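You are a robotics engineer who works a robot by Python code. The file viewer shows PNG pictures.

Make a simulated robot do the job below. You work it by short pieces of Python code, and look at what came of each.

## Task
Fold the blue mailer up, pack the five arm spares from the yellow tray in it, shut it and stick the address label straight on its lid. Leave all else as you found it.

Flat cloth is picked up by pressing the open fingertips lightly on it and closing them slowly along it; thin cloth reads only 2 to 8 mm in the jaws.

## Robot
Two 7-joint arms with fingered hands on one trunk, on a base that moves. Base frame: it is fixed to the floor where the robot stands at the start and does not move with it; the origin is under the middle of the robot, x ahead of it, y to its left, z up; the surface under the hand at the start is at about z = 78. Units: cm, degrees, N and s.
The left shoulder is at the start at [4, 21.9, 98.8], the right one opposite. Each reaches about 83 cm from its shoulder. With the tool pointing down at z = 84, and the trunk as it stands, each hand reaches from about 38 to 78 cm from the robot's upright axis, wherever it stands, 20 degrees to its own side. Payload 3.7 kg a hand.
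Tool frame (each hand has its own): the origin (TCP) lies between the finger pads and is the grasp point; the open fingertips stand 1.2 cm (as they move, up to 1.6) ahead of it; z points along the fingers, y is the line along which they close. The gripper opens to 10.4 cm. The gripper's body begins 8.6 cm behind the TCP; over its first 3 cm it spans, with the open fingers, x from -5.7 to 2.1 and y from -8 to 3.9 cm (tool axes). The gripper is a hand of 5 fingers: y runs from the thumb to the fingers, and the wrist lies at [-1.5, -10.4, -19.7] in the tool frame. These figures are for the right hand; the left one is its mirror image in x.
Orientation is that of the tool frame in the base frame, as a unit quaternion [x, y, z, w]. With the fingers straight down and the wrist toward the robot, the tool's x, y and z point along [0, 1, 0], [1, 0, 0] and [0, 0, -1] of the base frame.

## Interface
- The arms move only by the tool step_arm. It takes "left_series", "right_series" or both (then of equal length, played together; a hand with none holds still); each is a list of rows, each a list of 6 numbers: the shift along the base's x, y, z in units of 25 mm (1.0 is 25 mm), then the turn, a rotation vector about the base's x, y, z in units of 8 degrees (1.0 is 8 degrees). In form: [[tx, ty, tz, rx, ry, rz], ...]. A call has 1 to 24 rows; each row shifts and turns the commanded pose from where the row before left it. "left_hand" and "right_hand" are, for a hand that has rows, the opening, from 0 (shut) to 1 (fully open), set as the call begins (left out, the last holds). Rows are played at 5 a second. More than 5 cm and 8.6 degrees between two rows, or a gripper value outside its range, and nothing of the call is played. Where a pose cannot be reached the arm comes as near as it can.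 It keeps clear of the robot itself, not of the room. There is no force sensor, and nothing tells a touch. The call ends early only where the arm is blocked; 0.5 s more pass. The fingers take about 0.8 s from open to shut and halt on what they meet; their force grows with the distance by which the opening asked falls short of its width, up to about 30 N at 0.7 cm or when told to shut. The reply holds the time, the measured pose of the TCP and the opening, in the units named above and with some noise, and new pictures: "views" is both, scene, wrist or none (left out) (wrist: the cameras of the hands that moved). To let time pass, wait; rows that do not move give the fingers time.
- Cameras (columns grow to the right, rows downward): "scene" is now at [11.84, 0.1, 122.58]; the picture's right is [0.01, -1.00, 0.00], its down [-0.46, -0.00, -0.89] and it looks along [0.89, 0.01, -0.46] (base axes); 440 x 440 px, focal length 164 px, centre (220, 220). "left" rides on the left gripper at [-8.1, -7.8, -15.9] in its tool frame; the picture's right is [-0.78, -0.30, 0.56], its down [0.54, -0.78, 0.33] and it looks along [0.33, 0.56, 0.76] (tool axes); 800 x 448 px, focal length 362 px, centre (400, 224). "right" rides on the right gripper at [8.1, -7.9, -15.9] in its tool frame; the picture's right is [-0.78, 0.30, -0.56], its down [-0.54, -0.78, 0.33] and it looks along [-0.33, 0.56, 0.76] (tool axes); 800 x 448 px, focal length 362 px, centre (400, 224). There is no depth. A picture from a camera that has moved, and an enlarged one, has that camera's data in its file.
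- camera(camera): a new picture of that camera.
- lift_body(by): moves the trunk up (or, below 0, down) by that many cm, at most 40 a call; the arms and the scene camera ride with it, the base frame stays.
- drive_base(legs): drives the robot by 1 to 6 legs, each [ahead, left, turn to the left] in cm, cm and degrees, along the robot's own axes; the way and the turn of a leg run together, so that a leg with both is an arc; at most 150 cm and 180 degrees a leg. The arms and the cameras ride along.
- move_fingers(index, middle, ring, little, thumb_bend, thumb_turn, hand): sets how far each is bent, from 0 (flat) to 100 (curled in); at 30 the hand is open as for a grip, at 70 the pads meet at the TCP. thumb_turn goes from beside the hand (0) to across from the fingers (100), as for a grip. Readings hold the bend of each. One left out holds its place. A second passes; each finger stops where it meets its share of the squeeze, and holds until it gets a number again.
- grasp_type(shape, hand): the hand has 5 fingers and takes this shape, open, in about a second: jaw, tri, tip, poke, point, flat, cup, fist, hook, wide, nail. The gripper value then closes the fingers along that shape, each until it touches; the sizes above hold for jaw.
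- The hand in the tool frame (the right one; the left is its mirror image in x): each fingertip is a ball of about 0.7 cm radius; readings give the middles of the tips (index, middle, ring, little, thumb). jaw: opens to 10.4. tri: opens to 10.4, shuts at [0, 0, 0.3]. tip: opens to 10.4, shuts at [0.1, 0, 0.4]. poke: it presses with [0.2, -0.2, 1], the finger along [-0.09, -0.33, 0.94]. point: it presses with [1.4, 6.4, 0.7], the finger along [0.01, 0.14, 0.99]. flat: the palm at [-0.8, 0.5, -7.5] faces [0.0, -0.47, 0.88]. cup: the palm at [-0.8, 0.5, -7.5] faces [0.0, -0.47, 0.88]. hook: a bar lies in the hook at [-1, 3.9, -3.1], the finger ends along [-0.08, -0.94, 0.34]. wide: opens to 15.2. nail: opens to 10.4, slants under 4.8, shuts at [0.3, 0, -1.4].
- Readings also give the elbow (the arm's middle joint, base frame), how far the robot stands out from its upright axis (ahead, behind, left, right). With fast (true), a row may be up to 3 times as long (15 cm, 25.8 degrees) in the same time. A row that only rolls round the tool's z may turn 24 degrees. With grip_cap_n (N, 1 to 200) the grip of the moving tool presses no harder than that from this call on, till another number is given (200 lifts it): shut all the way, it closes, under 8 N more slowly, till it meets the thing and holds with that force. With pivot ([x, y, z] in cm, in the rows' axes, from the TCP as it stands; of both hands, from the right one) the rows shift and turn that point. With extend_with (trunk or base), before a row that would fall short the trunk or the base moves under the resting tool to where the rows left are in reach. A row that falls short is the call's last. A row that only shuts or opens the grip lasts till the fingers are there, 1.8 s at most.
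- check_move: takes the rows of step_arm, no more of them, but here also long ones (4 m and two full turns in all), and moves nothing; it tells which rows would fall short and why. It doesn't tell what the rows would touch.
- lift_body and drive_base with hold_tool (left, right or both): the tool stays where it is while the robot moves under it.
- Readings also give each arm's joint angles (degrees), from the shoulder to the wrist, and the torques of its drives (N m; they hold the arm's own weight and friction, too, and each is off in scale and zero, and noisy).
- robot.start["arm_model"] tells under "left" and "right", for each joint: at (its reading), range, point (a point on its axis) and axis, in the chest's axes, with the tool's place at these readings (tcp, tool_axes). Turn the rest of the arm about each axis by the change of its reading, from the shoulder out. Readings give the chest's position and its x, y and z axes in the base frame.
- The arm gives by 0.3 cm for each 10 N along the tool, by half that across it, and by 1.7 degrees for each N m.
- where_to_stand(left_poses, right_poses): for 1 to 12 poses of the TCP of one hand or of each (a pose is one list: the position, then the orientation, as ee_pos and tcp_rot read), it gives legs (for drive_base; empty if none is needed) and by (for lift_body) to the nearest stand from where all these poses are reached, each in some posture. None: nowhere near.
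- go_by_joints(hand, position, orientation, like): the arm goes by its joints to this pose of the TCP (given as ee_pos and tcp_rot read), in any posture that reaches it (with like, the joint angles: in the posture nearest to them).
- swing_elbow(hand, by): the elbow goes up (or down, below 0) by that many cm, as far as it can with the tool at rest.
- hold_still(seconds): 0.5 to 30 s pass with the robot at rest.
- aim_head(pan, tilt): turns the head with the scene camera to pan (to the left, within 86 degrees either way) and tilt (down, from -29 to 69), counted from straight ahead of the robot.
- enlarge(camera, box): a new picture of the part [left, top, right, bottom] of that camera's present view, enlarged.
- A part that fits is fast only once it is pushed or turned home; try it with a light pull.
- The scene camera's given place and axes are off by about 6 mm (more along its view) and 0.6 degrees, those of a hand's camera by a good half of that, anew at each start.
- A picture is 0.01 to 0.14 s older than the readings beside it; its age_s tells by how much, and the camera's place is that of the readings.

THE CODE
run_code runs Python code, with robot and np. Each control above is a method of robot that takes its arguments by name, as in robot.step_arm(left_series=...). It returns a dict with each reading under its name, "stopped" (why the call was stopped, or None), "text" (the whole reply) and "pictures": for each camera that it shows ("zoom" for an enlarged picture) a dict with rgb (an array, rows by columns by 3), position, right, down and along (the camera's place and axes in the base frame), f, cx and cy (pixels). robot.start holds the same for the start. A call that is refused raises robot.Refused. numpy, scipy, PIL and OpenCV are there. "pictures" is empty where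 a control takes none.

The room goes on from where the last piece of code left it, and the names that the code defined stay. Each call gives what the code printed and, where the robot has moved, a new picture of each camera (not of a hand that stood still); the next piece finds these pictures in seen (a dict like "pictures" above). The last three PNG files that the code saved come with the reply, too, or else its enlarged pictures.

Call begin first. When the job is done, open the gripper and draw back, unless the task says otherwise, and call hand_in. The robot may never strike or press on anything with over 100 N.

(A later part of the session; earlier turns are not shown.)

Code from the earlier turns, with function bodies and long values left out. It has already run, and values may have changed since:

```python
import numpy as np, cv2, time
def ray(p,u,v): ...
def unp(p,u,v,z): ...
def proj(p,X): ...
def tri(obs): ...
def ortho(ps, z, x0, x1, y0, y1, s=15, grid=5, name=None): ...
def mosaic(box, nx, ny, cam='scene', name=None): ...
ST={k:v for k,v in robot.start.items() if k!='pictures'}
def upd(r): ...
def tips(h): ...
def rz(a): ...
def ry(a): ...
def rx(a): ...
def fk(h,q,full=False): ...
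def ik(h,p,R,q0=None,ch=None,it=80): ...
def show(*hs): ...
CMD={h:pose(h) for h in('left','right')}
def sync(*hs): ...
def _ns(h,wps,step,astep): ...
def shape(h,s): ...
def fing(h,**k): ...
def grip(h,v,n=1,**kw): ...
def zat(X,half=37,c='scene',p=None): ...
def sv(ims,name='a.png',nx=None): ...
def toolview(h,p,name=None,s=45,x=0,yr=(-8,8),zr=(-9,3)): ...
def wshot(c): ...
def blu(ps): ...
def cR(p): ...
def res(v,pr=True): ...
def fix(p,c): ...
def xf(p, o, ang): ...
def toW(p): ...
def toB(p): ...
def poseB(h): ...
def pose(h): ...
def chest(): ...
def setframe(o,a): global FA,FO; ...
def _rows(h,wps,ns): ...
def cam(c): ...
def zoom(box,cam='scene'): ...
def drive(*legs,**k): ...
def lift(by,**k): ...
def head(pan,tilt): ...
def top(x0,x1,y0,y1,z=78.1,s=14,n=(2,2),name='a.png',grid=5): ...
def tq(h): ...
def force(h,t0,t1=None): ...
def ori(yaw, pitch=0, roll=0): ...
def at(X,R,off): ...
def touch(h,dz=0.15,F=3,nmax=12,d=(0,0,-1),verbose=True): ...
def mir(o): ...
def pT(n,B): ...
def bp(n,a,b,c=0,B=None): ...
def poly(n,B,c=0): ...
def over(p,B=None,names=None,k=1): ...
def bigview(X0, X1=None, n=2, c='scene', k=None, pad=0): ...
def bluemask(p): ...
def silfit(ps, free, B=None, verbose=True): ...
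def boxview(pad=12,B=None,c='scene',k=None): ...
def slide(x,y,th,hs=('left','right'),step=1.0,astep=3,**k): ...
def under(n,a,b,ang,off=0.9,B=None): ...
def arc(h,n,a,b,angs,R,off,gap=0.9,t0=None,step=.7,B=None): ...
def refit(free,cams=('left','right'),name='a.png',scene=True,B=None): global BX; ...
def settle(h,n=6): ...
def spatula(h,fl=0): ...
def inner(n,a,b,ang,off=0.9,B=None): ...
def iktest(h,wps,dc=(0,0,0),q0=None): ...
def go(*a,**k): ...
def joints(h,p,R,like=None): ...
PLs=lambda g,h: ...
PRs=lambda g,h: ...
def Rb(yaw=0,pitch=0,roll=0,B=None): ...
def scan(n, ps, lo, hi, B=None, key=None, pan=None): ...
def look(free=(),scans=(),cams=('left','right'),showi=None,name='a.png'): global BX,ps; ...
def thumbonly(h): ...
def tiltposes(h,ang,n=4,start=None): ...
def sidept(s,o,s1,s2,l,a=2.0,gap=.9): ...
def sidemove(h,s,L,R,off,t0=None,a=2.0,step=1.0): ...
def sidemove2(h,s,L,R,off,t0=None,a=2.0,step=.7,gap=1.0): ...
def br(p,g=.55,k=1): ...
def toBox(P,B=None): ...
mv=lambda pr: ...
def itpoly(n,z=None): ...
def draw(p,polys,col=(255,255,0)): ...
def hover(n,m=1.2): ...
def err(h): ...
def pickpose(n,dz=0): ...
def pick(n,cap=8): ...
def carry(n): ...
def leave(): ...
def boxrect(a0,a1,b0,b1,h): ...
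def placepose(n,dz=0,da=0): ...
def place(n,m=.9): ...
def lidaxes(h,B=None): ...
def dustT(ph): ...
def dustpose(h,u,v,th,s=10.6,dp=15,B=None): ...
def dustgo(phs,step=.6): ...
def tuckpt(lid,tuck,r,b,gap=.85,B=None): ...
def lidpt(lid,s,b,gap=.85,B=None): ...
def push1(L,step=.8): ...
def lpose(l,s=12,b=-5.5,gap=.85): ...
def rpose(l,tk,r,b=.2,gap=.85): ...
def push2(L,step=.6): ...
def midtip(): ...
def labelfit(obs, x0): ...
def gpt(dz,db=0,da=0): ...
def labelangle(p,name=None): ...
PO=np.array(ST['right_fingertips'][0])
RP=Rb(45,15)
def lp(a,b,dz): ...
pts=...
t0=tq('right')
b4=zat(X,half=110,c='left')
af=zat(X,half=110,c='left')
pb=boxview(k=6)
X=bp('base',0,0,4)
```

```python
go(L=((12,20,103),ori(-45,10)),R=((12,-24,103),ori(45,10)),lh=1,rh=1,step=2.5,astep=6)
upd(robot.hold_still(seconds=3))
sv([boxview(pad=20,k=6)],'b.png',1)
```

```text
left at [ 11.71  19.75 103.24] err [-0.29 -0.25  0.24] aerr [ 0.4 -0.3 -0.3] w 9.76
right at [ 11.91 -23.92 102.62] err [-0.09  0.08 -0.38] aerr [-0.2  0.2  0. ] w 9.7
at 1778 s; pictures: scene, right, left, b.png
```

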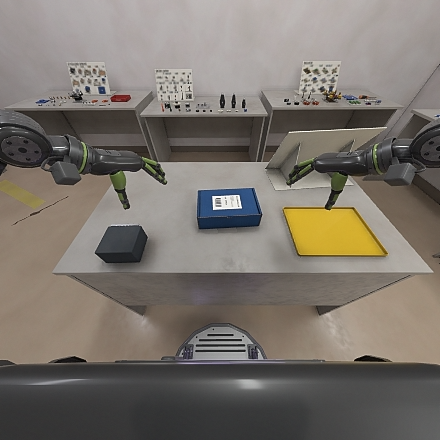

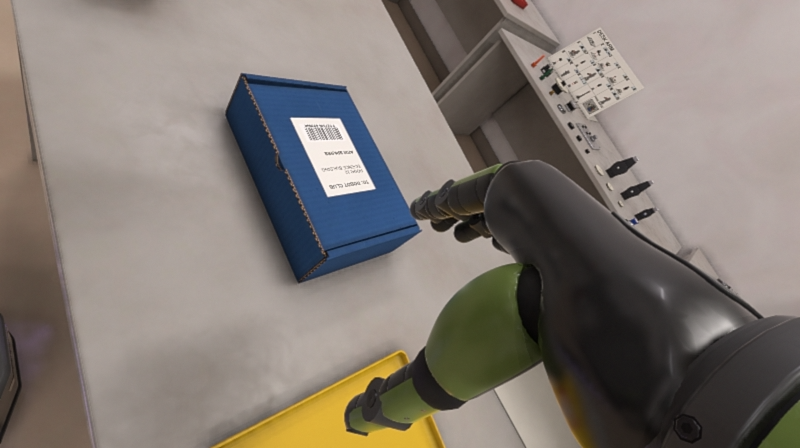

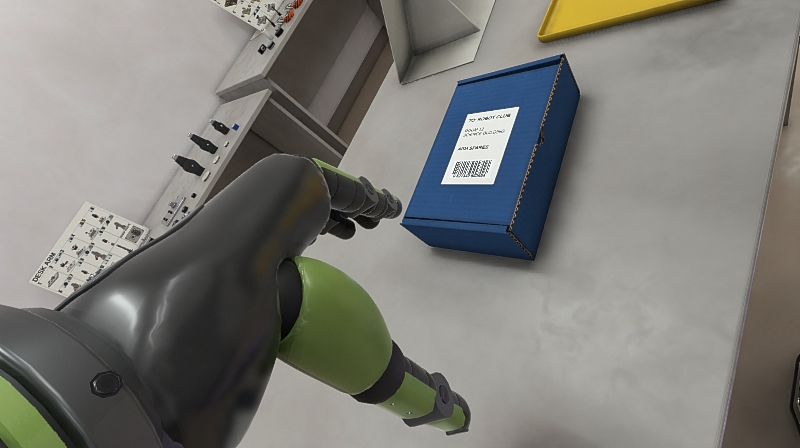

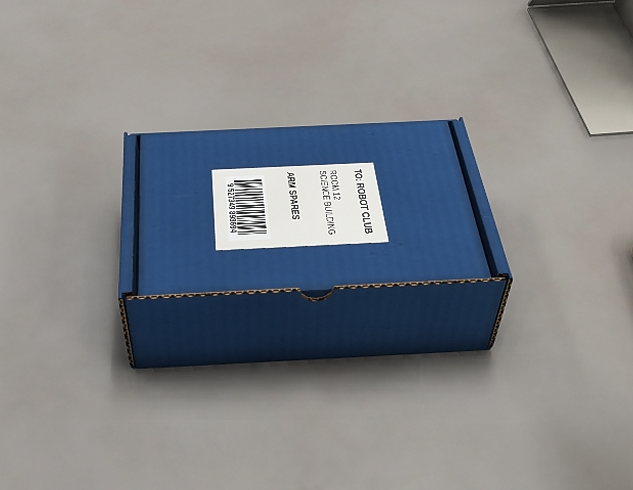

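Request:
hand_in()

```text
Handed in.
```

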